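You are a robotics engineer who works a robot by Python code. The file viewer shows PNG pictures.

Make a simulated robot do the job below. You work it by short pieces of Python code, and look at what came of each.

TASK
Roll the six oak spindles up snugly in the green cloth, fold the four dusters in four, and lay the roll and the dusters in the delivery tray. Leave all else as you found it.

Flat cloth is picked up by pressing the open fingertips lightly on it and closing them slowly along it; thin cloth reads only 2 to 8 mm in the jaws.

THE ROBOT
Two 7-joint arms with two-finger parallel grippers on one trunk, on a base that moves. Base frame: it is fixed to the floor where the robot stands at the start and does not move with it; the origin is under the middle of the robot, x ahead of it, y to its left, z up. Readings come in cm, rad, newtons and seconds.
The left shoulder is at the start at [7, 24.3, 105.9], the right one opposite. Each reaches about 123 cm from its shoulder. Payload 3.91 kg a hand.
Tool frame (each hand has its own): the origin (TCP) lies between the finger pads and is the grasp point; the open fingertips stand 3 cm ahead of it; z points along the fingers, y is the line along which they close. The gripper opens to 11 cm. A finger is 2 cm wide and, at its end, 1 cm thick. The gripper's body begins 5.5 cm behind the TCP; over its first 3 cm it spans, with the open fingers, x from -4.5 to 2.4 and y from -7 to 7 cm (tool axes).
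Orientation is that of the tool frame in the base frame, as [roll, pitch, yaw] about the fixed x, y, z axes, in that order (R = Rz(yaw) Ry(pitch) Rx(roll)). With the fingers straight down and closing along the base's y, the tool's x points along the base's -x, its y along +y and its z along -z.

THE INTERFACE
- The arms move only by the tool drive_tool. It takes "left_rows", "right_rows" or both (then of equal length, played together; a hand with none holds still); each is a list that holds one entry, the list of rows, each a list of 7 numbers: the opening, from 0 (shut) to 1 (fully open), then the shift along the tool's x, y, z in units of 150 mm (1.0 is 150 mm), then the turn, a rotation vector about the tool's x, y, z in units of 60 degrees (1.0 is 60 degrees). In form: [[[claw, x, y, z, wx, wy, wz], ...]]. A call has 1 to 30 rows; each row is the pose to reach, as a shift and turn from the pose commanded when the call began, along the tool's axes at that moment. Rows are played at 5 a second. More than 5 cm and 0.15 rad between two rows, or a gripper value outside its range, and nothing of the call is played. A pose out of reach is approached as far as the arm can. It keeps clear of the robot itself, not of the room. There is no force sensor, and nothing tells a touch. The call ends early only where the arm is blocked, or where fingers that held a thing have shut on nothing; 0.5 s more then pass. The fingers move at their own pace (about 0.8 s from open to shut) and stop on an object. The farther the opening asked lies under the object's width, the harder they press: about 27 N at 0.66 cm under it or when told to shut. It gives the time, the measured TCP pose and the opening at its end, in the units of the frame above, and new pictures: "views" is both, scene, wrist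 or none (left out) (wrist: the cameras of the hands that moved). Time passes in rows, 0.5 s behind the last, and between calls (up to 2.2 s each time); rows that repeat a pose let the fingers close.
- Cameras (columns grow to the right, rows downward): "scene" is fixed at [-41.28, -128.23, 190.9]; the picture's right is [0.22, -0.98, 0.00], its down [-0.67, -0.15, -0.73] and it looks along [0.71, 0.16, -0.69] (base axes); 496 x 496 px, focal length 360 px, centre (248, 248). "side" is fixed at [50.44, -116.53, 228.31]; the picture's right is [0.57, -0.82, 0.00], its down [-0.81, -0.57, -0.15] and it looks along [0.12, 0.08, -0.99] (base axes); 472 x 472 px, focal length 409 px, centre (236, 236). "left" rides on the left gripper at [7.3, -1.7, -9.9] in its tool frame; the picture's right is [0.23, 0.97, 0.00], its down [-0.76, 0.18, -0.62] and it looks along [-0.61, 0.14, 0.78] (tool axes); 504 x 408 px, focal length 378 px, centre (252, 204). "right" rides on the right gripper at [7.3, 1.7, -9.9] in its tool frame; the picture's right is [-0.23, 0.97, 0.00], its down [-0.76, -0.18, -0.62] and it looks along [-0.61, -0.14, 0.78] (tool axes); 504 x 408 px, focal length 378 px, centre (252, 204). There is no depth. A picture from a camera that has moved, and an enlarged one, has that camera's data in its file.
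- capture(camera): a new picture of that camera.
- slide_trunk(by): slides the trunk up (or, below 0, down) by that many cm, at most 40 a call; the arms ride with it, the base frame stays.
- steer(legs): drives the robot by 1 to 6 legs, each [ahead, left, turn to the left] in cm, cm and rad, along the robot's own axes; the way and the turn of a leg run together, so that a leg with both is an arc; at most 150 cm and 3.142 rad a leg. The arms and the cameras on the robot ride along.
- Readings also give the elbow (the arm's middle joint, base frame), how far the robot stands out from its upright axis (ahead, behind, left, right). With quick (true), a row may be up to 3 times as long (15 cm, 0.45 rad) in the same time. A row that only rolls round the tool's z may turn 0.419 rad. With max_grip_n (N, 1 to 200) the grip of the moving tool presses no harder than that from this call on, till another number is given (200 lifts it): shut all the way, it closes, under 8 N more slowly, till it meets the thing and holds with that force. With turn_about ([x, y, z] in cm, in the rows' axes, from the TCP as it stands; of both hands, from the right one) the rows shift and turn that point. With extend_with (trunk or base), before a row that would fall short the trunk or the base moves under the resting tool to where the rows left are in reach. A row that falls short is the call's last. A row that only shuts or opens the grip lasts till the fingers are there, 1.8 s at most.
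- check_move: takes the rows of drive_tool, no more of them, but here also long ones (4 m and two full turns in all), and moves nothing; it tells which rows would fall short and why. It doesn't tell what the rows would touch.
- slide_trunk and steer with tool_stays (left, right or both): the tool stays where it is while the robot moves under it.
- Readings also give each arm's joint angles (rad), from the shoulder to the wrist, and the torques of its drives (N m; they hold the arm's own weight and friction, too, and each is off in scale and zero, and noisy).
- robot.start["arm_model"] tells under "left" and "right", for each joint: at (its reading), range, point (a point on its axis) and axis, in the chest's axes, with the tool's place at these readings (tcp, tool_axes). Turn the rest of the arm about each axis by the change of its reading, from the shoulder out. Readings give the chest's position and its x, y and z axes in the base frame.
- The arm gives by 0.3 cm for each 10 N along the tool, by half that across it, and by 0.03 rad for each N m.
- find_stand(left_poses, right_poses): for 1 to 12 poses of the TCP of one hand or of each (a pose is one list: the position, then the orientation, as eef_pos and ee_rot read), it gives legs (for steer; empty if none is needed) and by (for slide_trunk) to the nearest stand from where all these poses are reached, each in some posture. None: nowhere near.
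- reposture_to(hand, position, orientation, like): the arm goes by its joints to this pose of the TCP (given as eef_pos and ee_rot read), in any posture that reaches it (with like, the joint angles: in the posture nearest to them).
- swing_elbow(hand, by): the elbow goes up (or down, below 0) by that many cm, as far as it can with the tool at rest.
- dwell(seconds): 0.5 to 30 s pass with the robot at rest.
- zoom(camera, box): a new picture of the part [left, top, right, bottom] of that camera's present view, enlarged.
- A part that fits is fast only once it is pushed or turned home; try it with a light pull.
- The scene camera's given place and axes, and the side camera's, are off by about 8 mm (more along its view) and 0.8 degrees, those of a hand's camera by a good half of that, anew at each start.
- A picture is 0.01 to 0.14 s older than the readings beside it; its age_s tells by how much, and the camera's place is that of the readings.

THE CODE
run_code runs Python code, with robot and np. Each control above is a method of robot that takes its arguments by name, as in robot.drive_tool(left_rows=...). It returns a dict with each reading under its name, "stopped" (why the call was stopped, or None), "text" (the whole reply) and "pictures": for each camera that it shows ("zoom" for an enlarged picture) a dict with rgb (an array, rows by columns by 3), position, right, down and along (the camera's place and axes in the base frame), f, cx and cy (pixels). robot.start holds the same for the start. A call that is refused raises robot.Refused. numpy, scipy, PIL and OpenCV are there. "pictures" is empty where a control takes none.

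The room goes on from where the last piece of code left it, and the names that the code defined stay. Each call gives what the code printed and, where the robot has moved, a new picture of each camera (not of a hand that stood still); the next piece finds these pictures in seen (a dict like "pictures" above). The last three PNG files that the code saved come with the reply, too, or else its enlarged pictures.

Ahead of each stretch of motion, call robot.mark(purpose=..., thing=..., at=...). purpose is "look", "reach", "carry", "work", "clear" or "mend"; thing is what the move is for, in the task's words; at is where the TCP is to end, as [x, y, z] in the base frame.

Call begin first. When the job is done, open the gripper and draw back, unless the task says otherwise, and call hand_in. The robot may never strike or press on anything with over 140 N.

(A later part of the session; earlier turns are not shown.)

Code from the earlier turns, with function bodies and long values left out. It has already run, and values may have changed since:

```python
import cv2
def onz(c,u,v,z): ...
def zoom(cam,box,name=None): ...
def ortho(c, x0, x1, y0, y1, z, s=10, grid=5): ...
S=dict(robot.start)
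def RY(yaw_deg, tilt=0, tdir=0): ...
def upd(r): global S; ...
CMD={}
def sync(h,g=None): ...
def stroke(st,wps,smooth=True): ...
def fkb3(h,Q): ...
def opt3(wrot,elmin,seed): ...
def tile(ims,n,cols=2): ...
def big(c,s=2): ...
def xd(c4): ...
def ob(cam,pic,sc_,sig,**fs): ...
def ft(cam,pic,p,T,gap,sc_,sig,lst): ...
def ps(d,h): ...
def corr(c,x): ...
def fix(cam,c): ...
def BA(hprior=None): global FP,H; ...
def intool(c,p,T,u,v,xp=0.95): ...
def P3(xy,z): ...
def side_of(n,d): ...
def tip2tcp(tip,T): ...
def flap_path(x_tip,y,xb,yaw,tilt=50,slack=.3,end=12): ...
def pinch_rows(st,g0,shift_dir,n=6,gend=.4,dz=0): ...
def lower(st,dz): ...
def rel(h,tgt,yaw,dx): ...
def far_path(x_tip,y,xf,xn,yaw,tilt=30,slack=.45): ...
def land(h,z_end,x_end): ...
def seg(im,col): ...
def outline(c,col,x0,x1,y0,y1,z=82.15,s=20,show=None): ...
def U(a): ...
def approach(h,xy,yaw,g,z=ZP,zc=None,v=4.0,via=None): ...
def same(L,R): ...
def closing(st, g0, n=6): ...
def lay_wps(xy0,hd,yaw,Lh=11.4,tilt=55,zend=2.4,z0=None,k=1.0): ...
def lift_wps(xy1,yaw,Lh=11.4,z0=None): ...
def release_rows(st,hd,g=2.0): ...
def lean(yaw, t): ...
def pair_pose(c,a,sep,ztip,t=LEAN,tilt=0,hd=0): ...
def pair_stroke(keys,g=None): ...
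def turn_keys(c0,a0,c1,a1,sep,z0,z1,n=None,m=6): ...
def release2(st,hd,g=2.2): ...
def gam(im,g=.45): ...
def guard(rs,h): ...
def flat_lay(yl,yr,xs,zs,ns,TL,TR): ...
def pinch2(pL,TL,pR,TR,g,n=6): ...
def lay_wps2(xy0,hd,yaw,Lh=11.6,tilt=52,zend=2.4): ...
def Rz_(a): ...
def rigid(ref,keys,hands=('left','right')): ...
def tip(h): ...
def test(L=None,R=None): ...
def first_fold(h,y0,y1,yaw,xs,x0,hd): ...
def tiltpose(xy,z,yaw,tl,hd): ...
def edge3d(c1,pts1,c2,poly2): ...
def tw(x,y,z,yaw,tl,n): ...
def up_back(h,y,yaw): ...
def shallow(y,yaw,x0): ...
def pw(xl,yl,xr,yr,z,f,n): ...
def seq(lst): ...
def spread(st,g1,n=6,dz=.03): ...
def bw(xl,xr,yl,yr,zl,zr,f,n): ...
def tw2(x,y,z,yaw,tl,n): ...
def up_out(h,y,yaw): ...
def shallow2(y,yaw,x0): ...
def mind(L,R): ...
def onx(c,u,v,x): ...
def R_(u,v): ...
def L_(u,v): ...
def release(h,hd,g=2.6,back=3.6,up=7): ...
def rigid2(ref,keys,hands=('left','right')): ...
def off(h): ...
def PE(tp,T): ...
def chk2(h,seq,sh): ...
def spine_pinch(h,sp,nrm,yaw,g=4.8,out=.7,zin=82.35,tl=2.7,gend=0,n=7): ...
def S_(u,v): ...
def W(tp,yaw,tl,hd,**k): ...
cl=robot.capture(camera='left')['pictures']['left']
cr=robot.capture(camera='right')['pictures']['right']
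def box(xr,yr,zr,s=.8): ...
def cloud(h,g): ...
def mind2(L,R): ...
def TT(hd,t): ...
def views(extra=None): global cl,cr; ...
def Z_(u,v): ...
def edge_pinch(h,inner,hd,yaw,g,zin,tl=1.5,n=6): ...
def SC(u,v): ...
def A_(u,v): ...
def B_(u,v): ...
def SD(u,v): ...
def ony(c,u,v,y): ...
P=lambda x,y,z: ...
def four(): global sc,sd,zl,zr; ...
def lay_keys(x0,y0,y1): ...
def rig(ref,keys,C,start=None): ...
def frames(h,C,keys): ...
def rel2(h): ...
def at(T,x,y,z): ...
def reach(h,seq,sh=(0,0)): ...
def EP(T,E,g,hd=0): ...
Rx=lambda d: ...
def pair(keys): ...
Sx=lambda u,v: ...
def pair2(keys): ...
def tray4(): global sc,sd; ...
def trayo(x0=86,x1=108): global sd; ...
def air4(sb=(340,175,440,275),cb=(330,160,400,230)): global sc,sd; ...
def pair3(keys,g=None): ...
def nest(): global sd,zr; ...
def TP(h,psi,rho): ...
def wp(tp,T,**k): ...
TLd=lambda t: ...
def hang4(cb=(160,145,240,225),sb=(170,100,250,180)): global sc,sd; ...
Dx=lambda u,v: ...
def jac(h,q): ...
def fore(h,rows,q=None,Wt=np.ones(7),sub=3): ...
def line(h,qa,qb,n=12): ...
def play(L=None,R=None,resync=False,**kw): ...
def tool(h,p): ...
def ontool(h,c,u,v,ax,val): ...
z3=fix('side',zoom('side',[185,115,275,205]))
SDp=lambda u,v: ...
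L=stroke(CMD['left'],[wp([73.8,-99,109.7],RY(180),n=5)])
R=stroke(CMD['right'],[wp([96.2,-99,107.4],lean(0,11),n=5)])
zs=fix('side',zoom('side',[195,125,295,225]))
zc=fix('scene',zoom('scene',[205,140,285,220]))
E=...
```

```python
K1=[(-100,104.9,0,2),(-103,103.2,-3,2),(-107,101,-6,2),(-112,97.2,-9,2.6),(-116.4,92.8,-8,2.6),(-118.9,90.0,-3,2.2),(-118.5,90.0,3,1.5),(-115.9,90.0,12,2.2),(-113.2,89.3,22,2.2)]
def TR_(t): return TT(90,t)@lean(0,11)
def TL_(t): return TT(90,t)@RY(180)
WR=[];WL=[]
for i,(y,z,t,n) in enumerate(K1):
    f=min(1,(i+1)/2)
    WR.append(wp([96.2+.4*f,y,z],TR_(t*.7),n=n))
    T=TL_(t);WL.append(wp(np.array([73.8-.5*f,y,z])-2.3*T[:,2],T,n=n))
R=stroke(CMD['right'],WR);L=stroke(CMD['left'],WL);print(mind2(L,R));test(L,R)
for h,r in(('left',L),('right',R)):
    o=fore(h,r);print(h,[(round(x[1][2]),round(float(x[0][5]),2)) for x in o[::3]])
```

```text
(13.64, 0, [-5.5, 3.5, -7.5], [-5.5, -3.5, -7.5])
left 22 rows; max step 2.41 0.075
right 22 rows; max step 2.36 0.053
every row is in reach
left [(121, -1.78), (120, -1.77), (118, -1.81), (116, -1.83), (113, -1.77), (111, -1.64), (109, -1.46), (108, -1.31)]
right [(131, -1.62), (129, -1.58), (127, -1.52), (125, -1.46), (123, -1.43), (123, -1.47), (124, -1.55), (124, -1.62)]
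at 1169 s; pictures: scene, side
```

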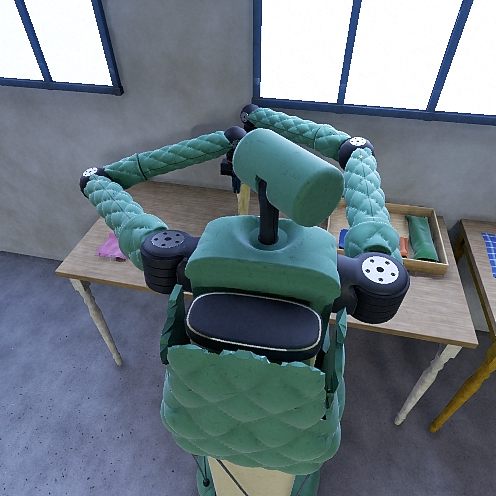

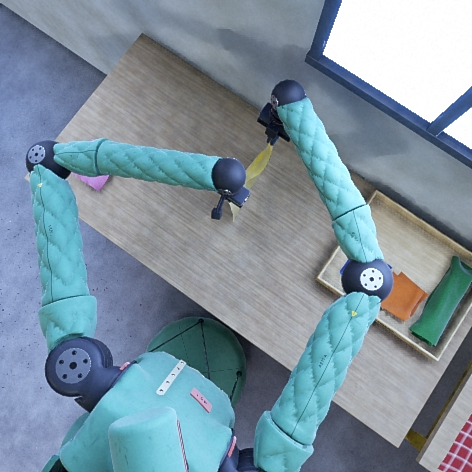

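```python
robot.mark(purpose='work',thing='yellow duster',at=[96.6,-113,92])
r=upd(robot.swing_elbow(hand='left',by=13));print(r['stopped'],S['left_elbow'],S['left_eef_pos'],S['left_finger_gap']);
keep=CMD['left'];sync('left');print((CMD['left'][0]-keep[0]).round(2))
K1=[(-100.3,105.4,0,2),(-104.3,103.9,-3,2.3),(-108.5,101.3,-6,2),(-113.3,97.3,-9,2.6),(-117.6,92.8,-8,2.6),(-120.0,90.0,-3,2.2),(-119.6,90.0,3,1.5),(-117,90.0,12,2.2),(-114.3,89.3,22,2.2)]
WR=[];WL=[]
for i,(y,z,t,n) in enumerate(K1):
    f=min(1,(i+1)/2)
    WR.append(wp([96.2+.4*f,y,z],TR_(t*.7),n=n))
    T=TL_(t);WL.append(wp(np.array([73.8-.5*f,y,z])-2.3*T[:,2],T,n=n))
R=stroke(CMD['right'],WR);L=stroke(CMD['left'],WL)
try: play(L=L,R=R)
except RuntimeError as ex: print(ex)
z3=fix('side',zoom('side',[205,135,315,245]))
views([ortho(z3,68,104,-126,-96,82.2,24)]);print(tip('left'),tip('right'))
```

```text
None [49.5, -55.1, 135.1] [73.78, -98.95, 112.56] 0.2
[-0.02  0.05 -0.14]
left at [  73.42 -112.34   94.26] err [ 0.12 -0.03  0.05] rot err [0.003, -0.0, -0.0] gap 0.2 elbow [54.9, -59.6, 122.7] t 1176.1
right at [  97.22 -113.6    92.14] err [ 0.05 -0.08  0.  ] rot err [-0.0, -0.0, 0.003] gap 0.23 elbow [70.8, -147.6, 124.5] t 1176.1
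[  73.3  -113.44   91.43] [  96.6 -114.3   89.3]
at 1176 s; pictures: scene, right, left, side, b.png
```

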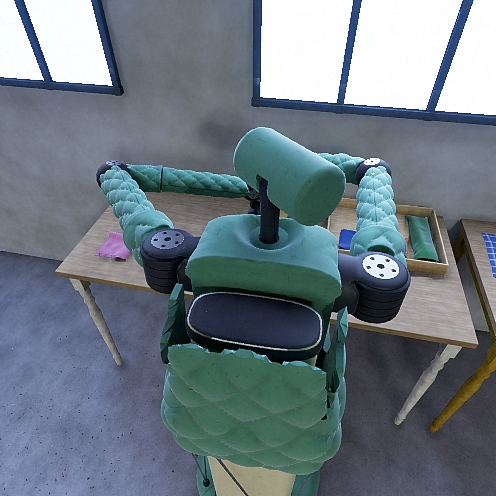

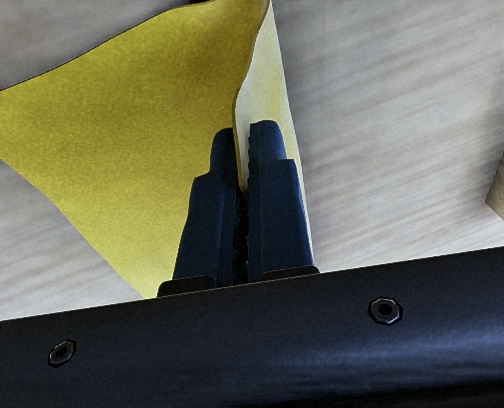

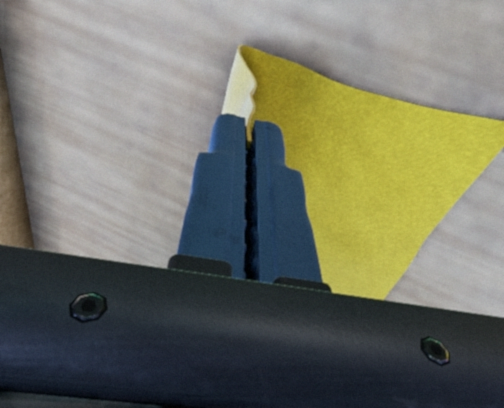

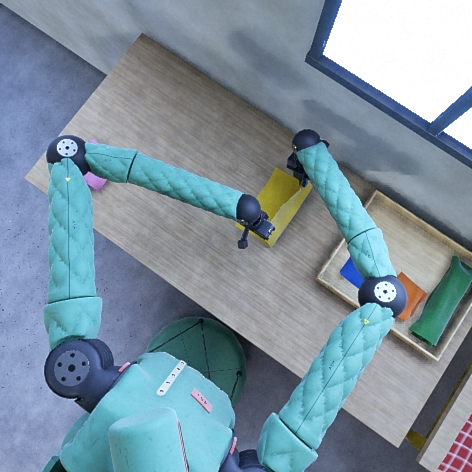

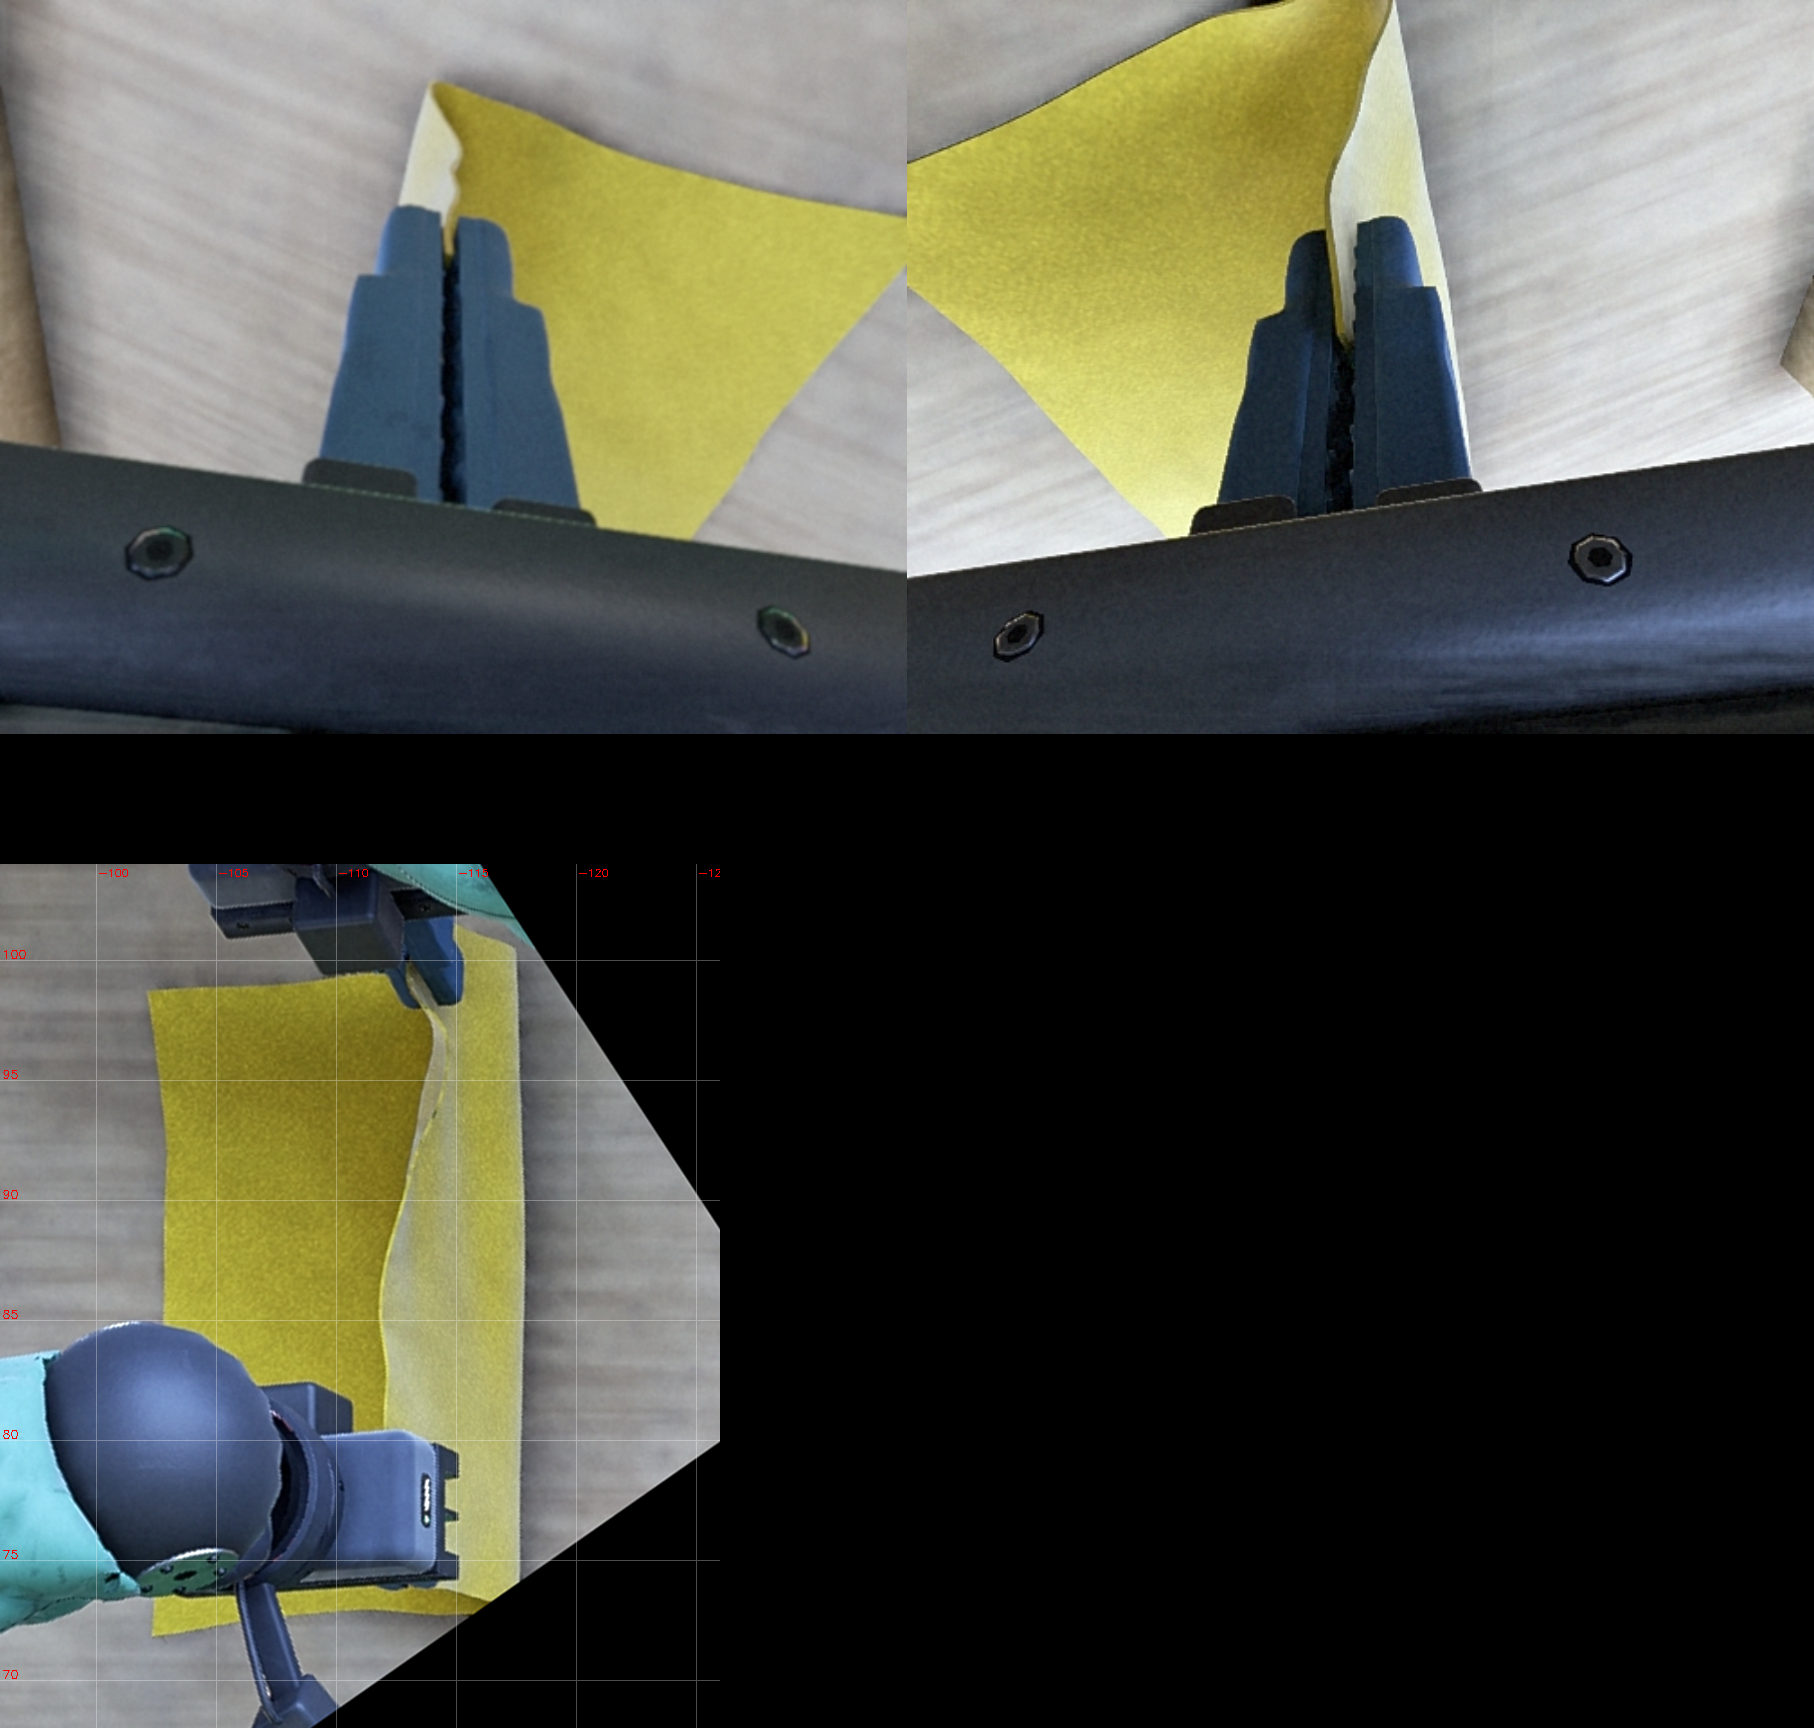

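```python
R=stroke(CMD['right'],[wp([96.5,y,z],TR_(t),n=n) for y,z,t,n in((-111.6,88.9,21,2),(-108.8,87.1,28,2.2),(-107,85.2,34,2),(-106.4,84.2,38,1.6))])
L=stroke(CMD['left'],[wp([73.2,y,z],TL_(t),n=n) for y,z,t,n in((-110.4,90.4,30,2),(-107.3,88.2,40,2.2),(-105.1,85.8,48,2),(-104.2,84.3,53,1.6))])
print(mind2(L,R))
try: play(L=L,R=R)
except RuntimeError as ex: print(ex)
z3=fix('side',zoom('side',[205,140,315,250]))
views([ortho(z3,68,104,-122,-94,82.5,24)]);print(tip('left'),tip('right'))
```

```text
(14.41, 5, [-5.5, 0.4, -7.5], [-5.5, -3.5, -7.5])
left wrist nearly straight 0.67 elbow forecast 113
left at [  73.31 -103.43   88.32] err [ 0.11 -0.03 -0.  ] rot err [0.001, -0.004, -0.004] gap 0.2 elbow [43.7, -51.6, 116.1] t 1178.3
right at [  97.05 -105.78   88.23] err [-0.02  0.02  0.18] rot err [0.0, -0.002, 0.004] gap 0.23 elbow [69.1, -132.6, 121.2] t 1178.3
left at [  73.27 -101.92   86.14] err [ 0.07 -0.12  0.03] rot err [-0.002, -0.005, 0.004] gap 0.2 elbow [41.3, -50.8, 113.5] t 1180.0
right at [  97.08 -104.69   86.6 ] err [ 0.01 -0.1   0.08] rot err [0.001, -0.001, 0.002] gap 0.23 elbow [67.7, -128.5, 119.1] t 1180.0
[  73.2 -104.2   84.3] [  96.5 -106.4   84.2]
at 1180 s; pictures: scene, right, left, side, b.png
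```

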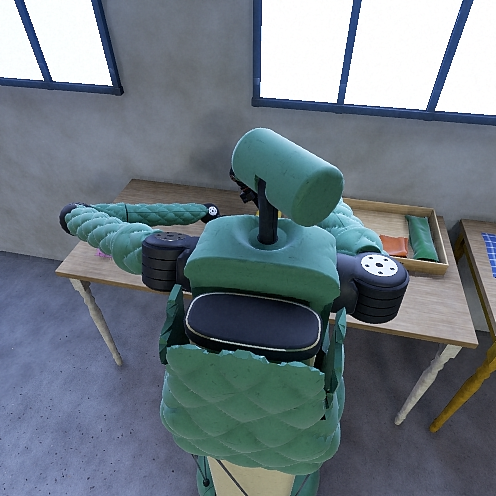

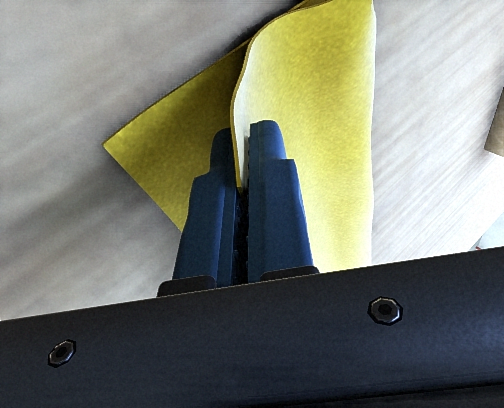

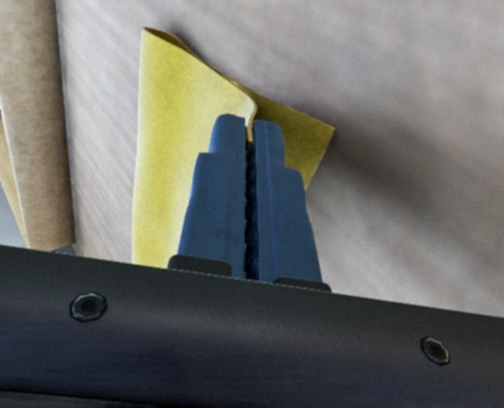

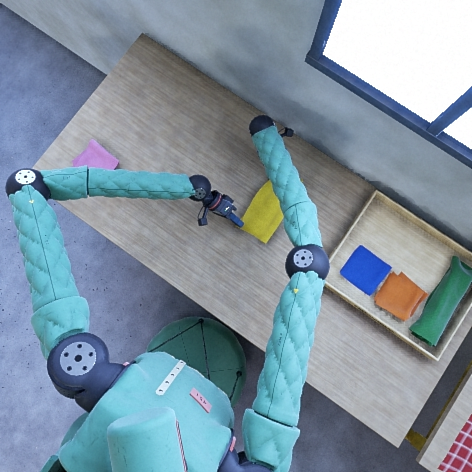

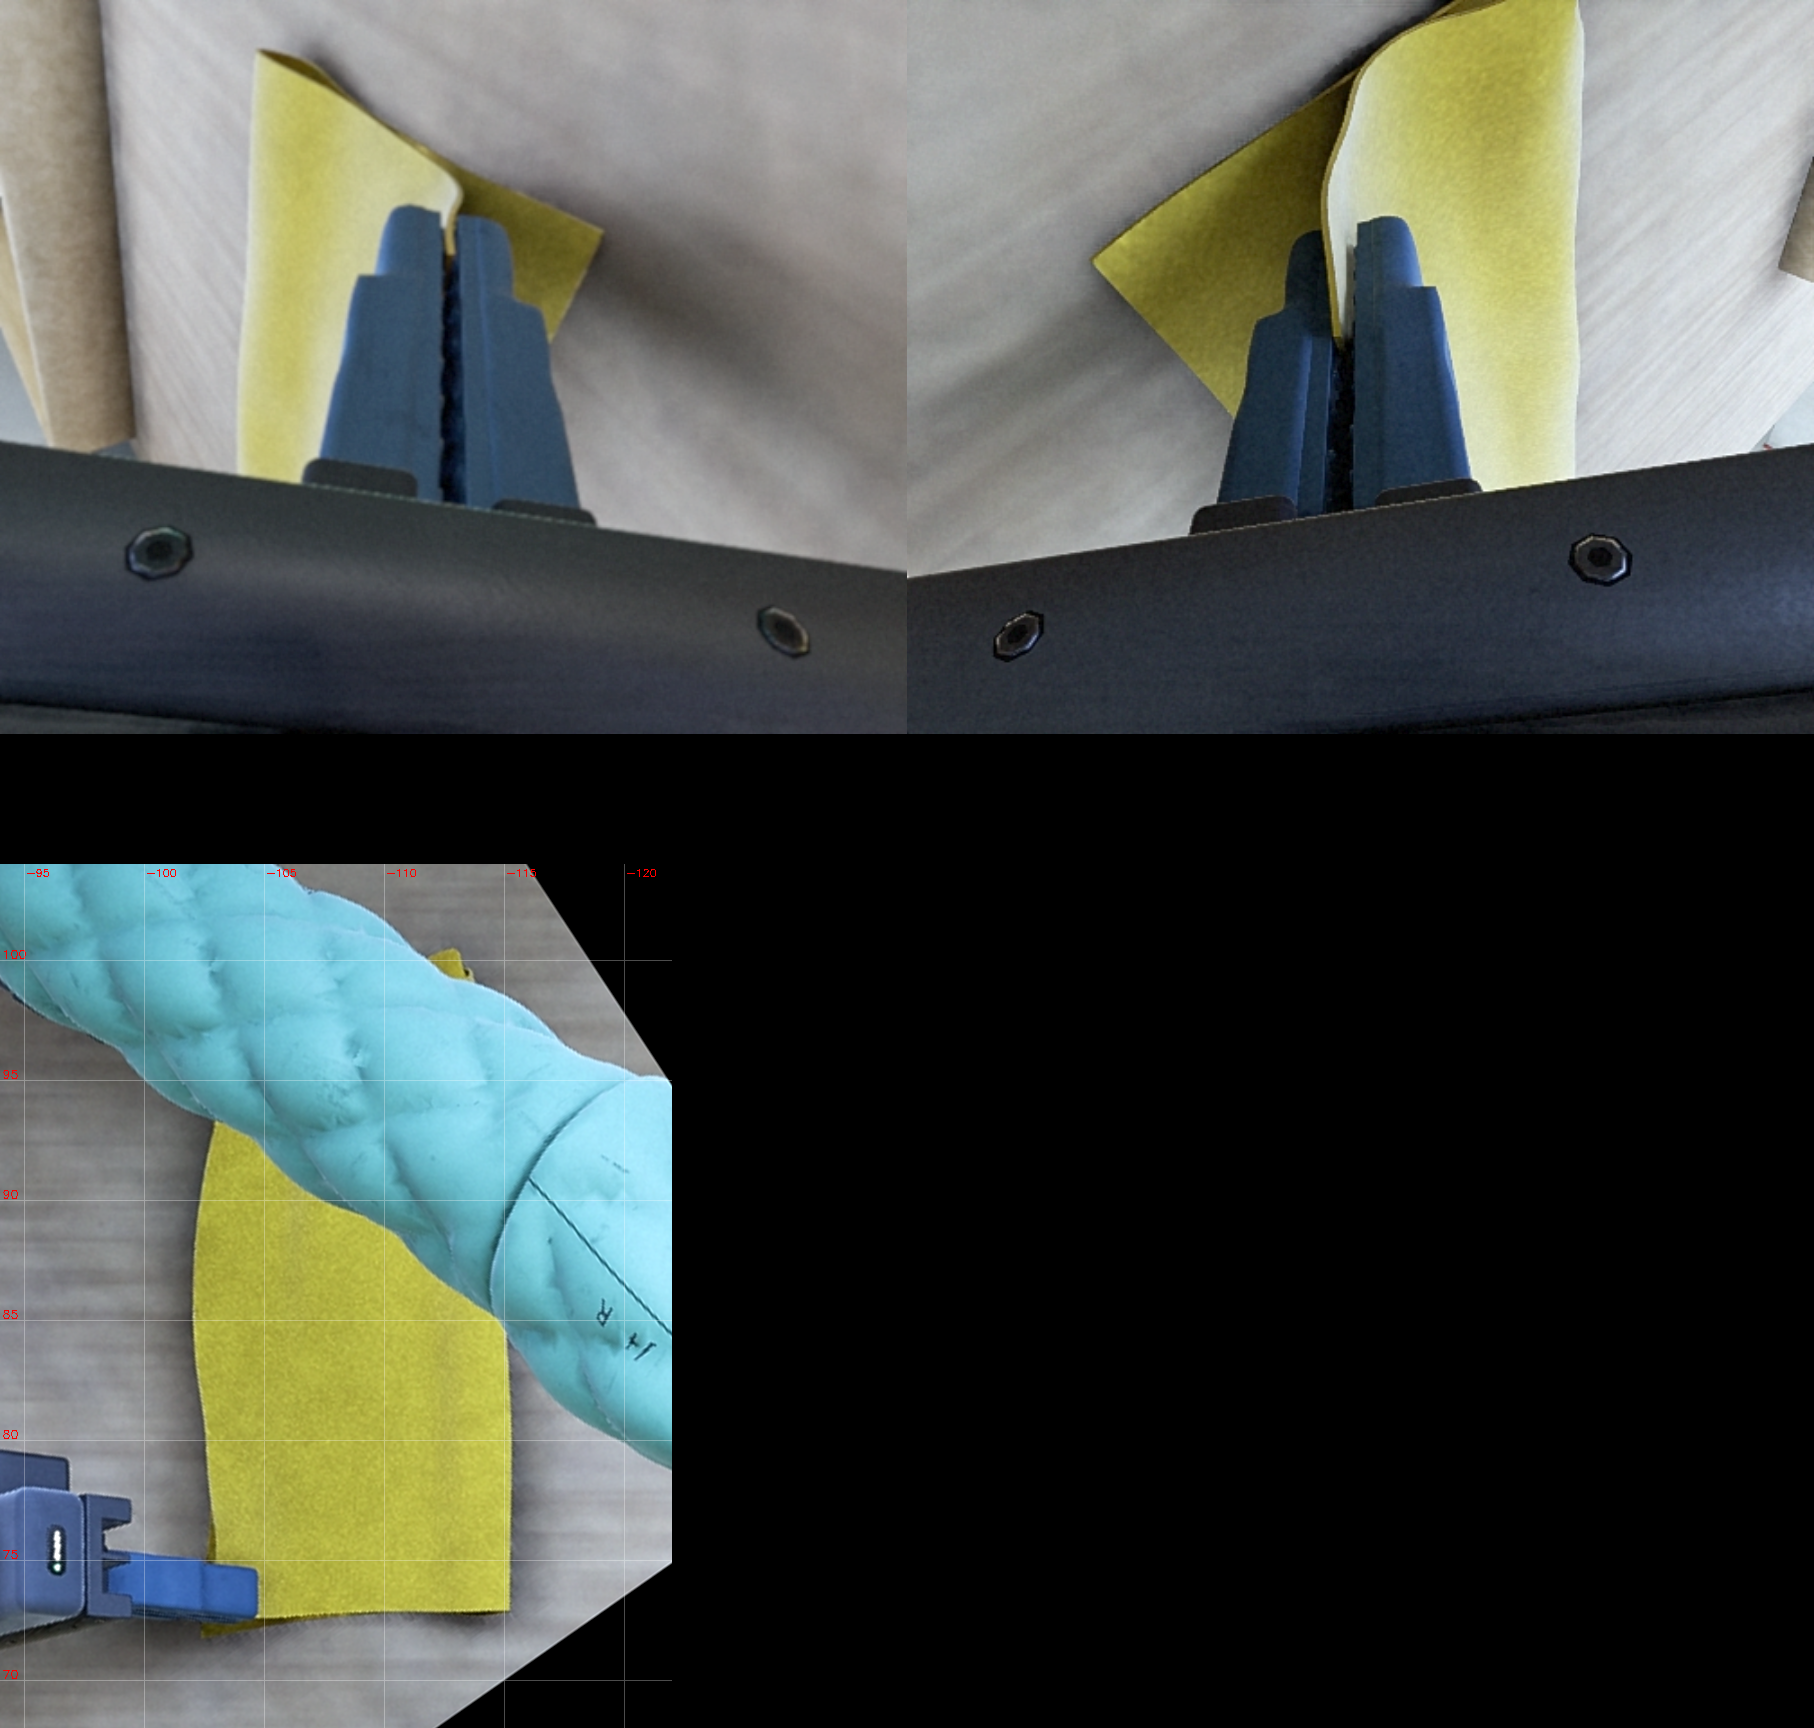

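```python
so=fix('side',zoom('side',[335,235,430,330]));zc=fix('scene',zoom('scene',[330,215,430,275]))
tile([gam(ortho(so,73,97,-175,-139,83.4,s=26,grid=2),.8),gam(cv2.resize(zc['rgb'],None,fx=1.6,fy=1.6),.8)],'a.png')
```

```text
at 1180 s; pictures: a.png
```

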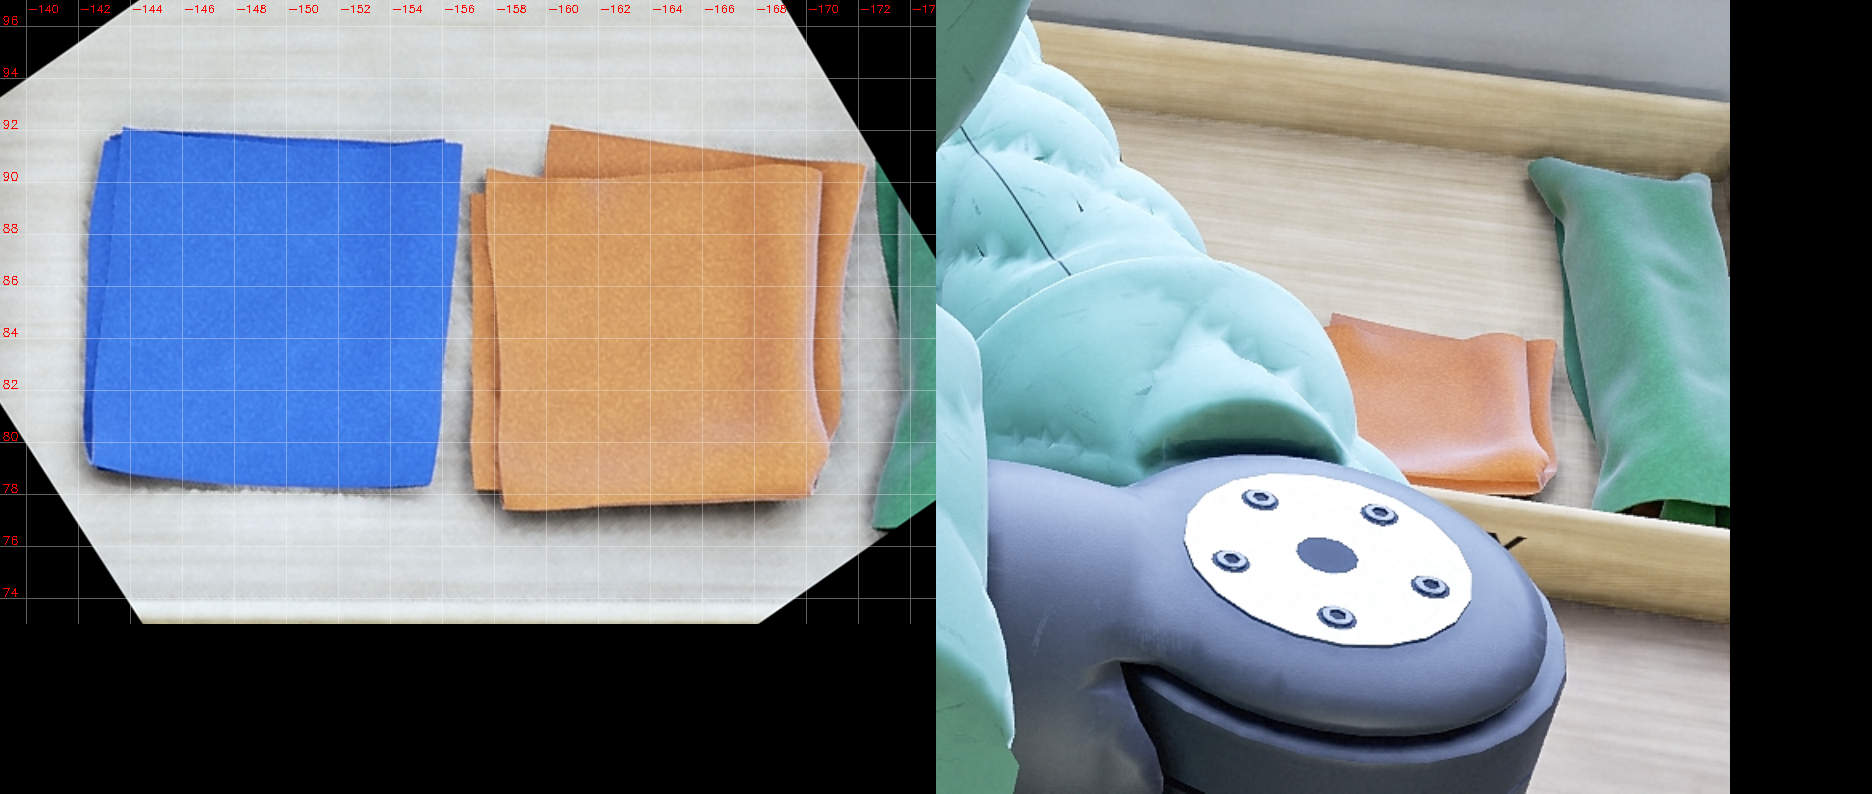

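```python
robot.mark(purpose='clear',thing='yellow duster',at=[73,-99,93])
L=release('left',90,g=2.2,back=3.0,up=6);R=release('right',90,g=2.4,back=3.8,up=6)
L=[(p+[-.25*min(1,(i+1)/2),0,0],T,g) for i,(p,T,g) in enumerate(L)]
L,R=same(L,R);n1=len(L)
TL=lean(90,4);TR=lean(-90,7)
L+=stroke(L[-1],[wp([77,-97,93],RY(150,25,90),g=4,n=6),wp([85.3,-101,90],TL,g=5.5,n=9)])
R+=stroke(R[-1],[wp([95,-108,93],RY(-30,15,90),g=3.5,n=6),wp([85.7,-114,88],TR,g=4.8,n=9)])
print(mind2(L,R));test(L,R)
for h,r in(('left',L),('right',R)):
    o=fore(h,r);print(h,[(round(x[1][2]),round(float(x[0][5]),2)) for x in o[::3]])
```

```text
(4.12, 26, [-5.5, 3.5, -7.5], [-5.5, -2.7, -9.1])
left 29 rows; max step 1.96 0.123
right 29 rows; max step 1.96 0.123
every row is in reach
left [(113, -0.67), (113, -0.67), (113, -0.69), (116, -0.74), (117, -0.78), (119, -0.94), (120, -1.09), (121, -1.2), (121, -1.28), (122, -1.32)]
right [(118, -1.84), (119, -1.85), (118, -1.86), (120, -1.9), (122, -1.91), (125, -1.73), (127, -1.54), (126, -1.45), (124, -1.33), (123, -1.21)]
at 1180 s; pictures: scene, side
```

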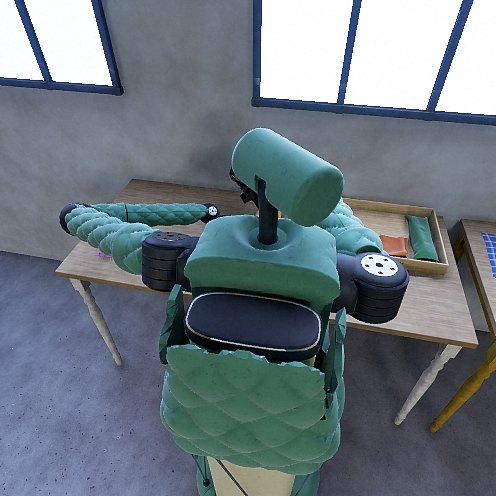

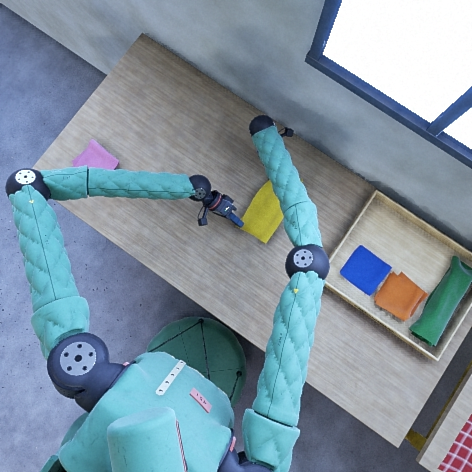

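```python
try: play(L=L[:n1],R=R[:n1])
except RuntimeError as ex: print(ex)
Lrest,Rrest=L[n1:],R[n1:]
z3=fix('side',zoom('side',[205,140,315,250]))
views([ortho(z3,68,104,-122,-94,82.5,20)])
```

```text
left wrist nearly straight 0.67 elbow forecast 113
left at [  73.03 -102.2    86.77] err [ 0.08 -0.07  0.02] rot err [-0.006, -0.002, 0.004] gap 2.06 elbow [41.2, -50.8, 113.7] t 1181.4
right at [  97.13 -104.97   87.05] err [0.06 0.05 0.03] rot err [-0.001, 0.001, 0.002] gap 2.32 elbow [67.9, -128.9, 119.4] t 1181.4
left at [ 72.97 -99.41  88.18] err [ 0.02 -0.04  0.04] rot err [-0.004, -0.002, 0.004] gap 2.06 elbow [39.3, -49.5, 114.6] t 1182.8
right at [  97.06 -101.66   88.39] err [-0.01 -0.09 -0.  ] rot err [-0.001, 0.001, 0.002] gap 2.32 elbow [66.5, -125.2, 119.0] t 1182.8
left at [ 73.   -97.84  93.53] err [0.05 0.01 0.01] rot err [-0.004, -0.002, 0.004] gap 2.06 elbow [38.0, -48.2, 117.3] t 1184.0
right at [  97.06 -100.02   93.89] err [-0.01 -0.02  0.12] rot err [-0.001, 0.001, 0.002] gap 2.32 elbow [66.8, -124.8, 122.4] t 1184.0
at 1184 s; pictures: scene, right, left, side, b.png
```

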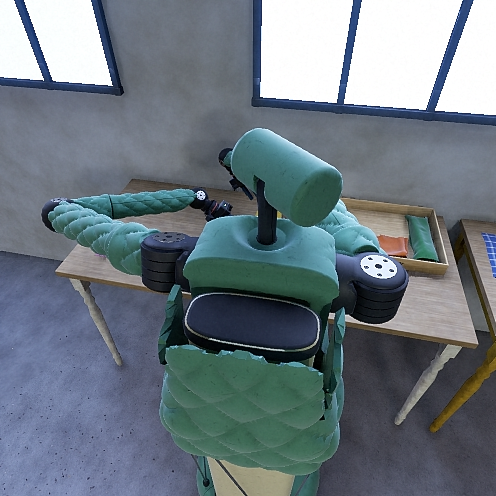

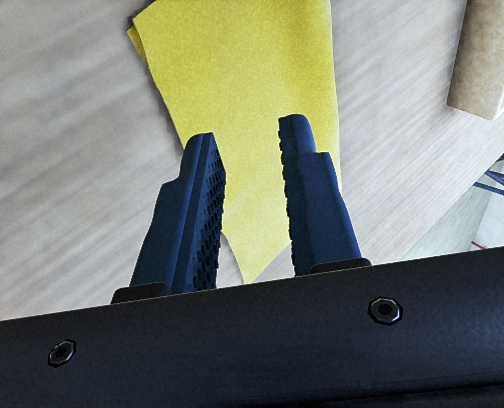

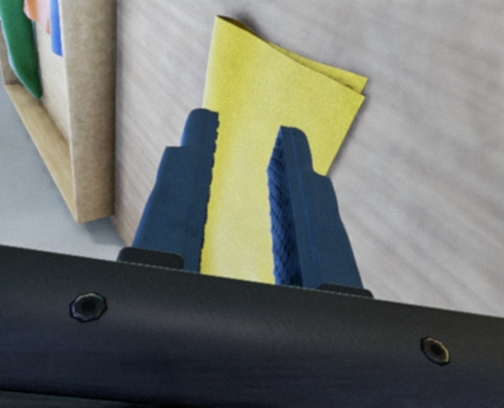

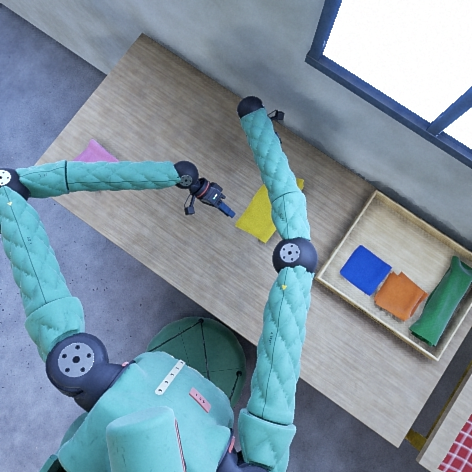

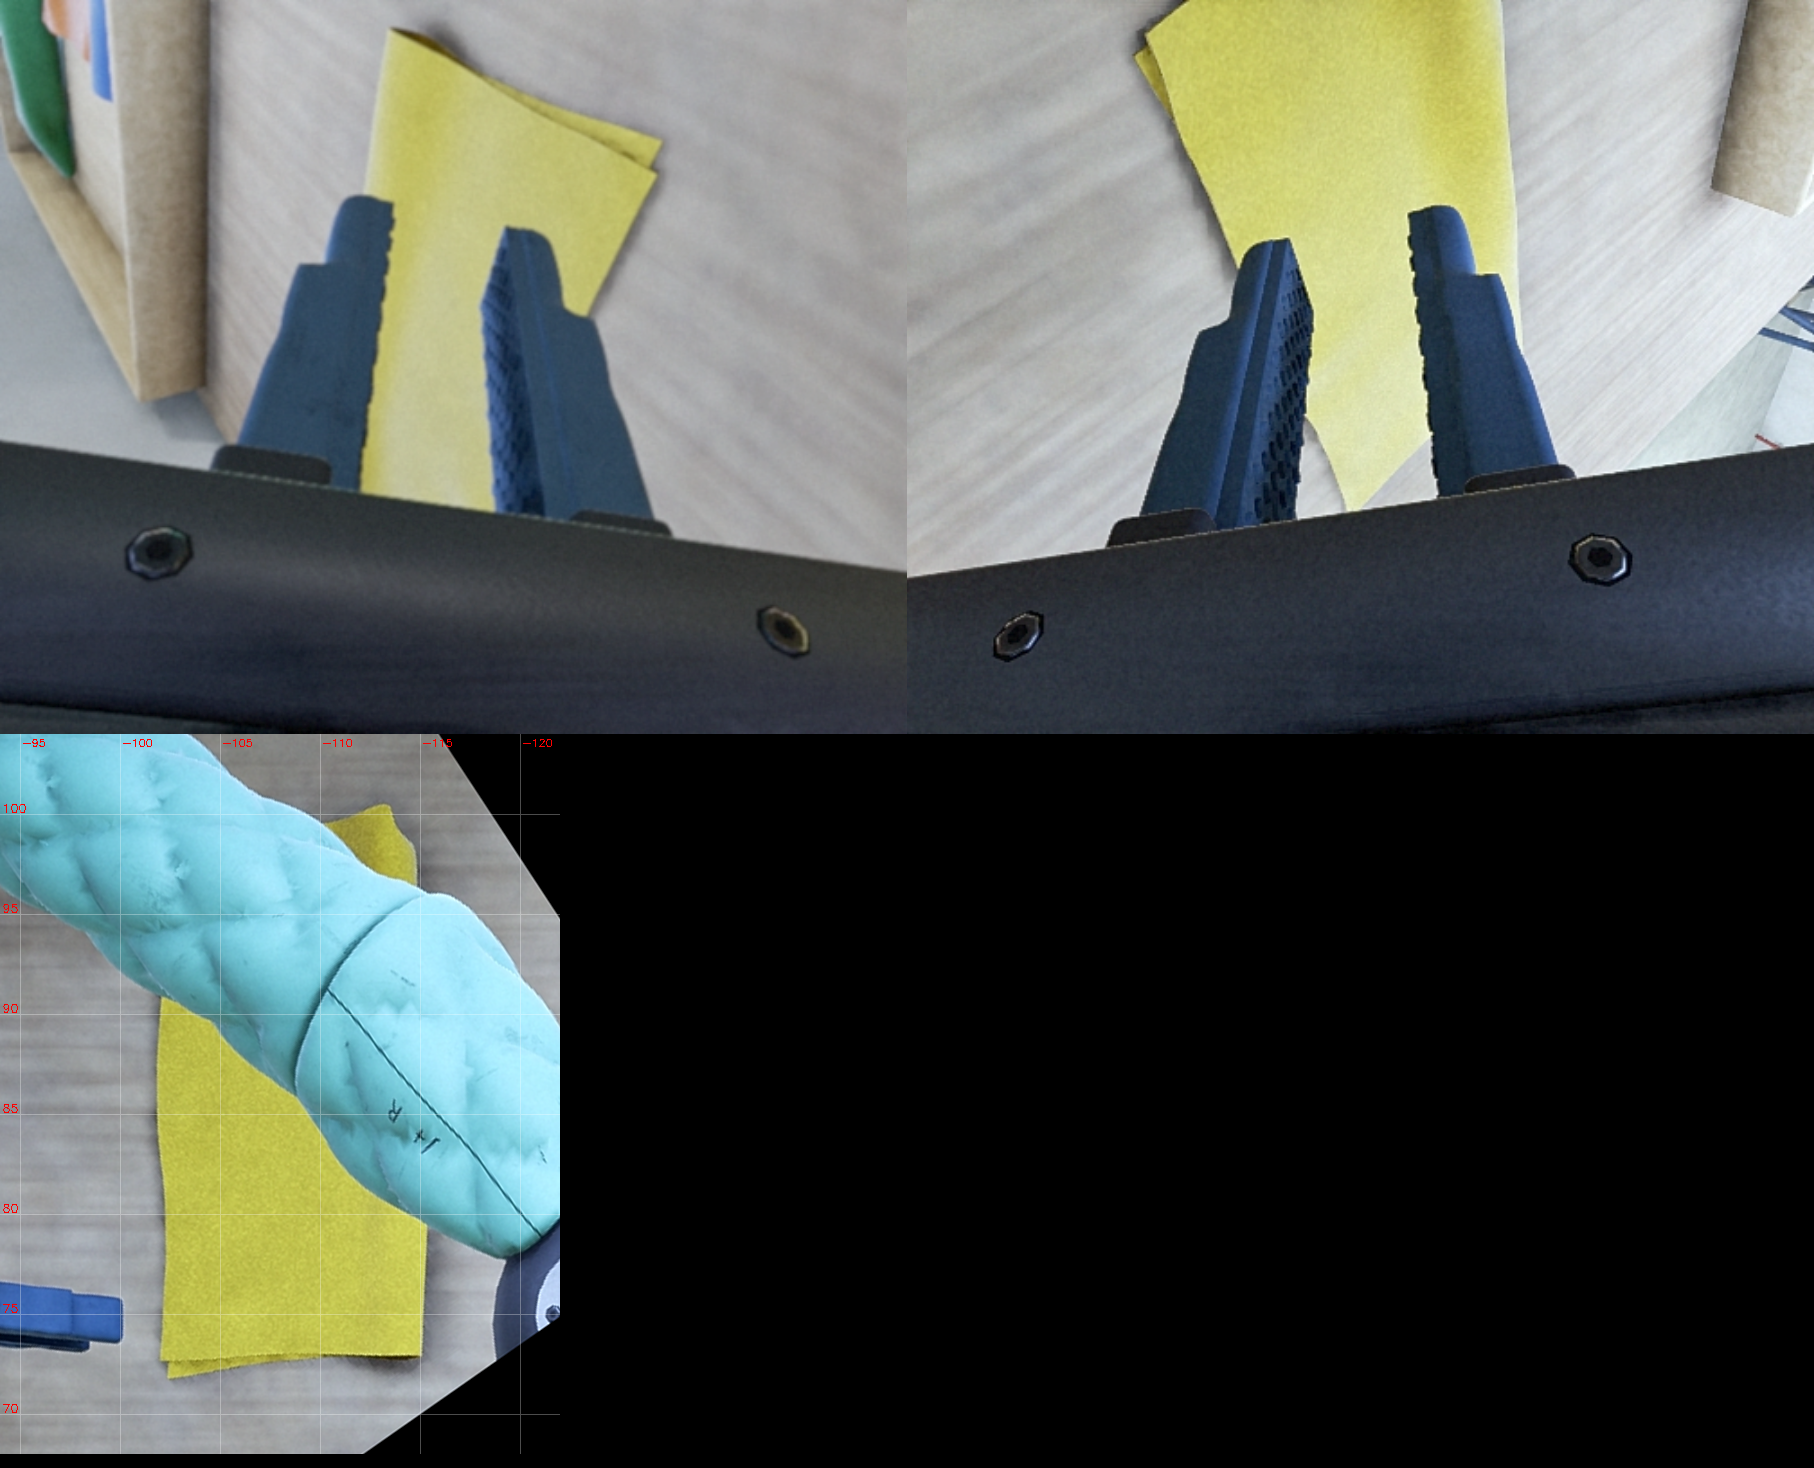

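```python
print('R corners',[onz(cr,*R_(*q),82.3).round(2).tolist() for q in((1146,35),(1135,54))],'L corners',[onz(cl,*L_(*q),82.3).round(2).tolist() for q in((661,142),(657,174))])
robot.mark(purpose='reach',thing='yellow duster',at=Rrest[-1][0].round(1).tolist())
try: play(L=Lrest,R=Rrest)
except RuntimeError as ex: print(ex)
z3=fix('side',zoom('side',[205,140,315,250]))
views([ortho(z3,68,104,-122,-94,82.5,20)])
```

```text
R corners [[99.39, -102.82, 82.3], [99.1, -102.31, 82.3]] L corners [[71.69, -102.8, 82.3], [72.58, -102.48, 82.3]]
left at [  85.43 -100.82   93.02] err [ 0.13 -0.03  0.03] rot err [-0.005, 0.002, -0.004] gap 5.37 elbow [55.2, -59.9, 122.3] t 1187.7
right at [  85.7  -114.37   90.99] err [ 0.   -0.    0.01] rot err [0.002, -0.004, -0.003] gap 4.61 elbow [67.9, -162.4, 123.5] t 1187.7
at 1188 s; pictures: scene, right, left, side, b.png
```

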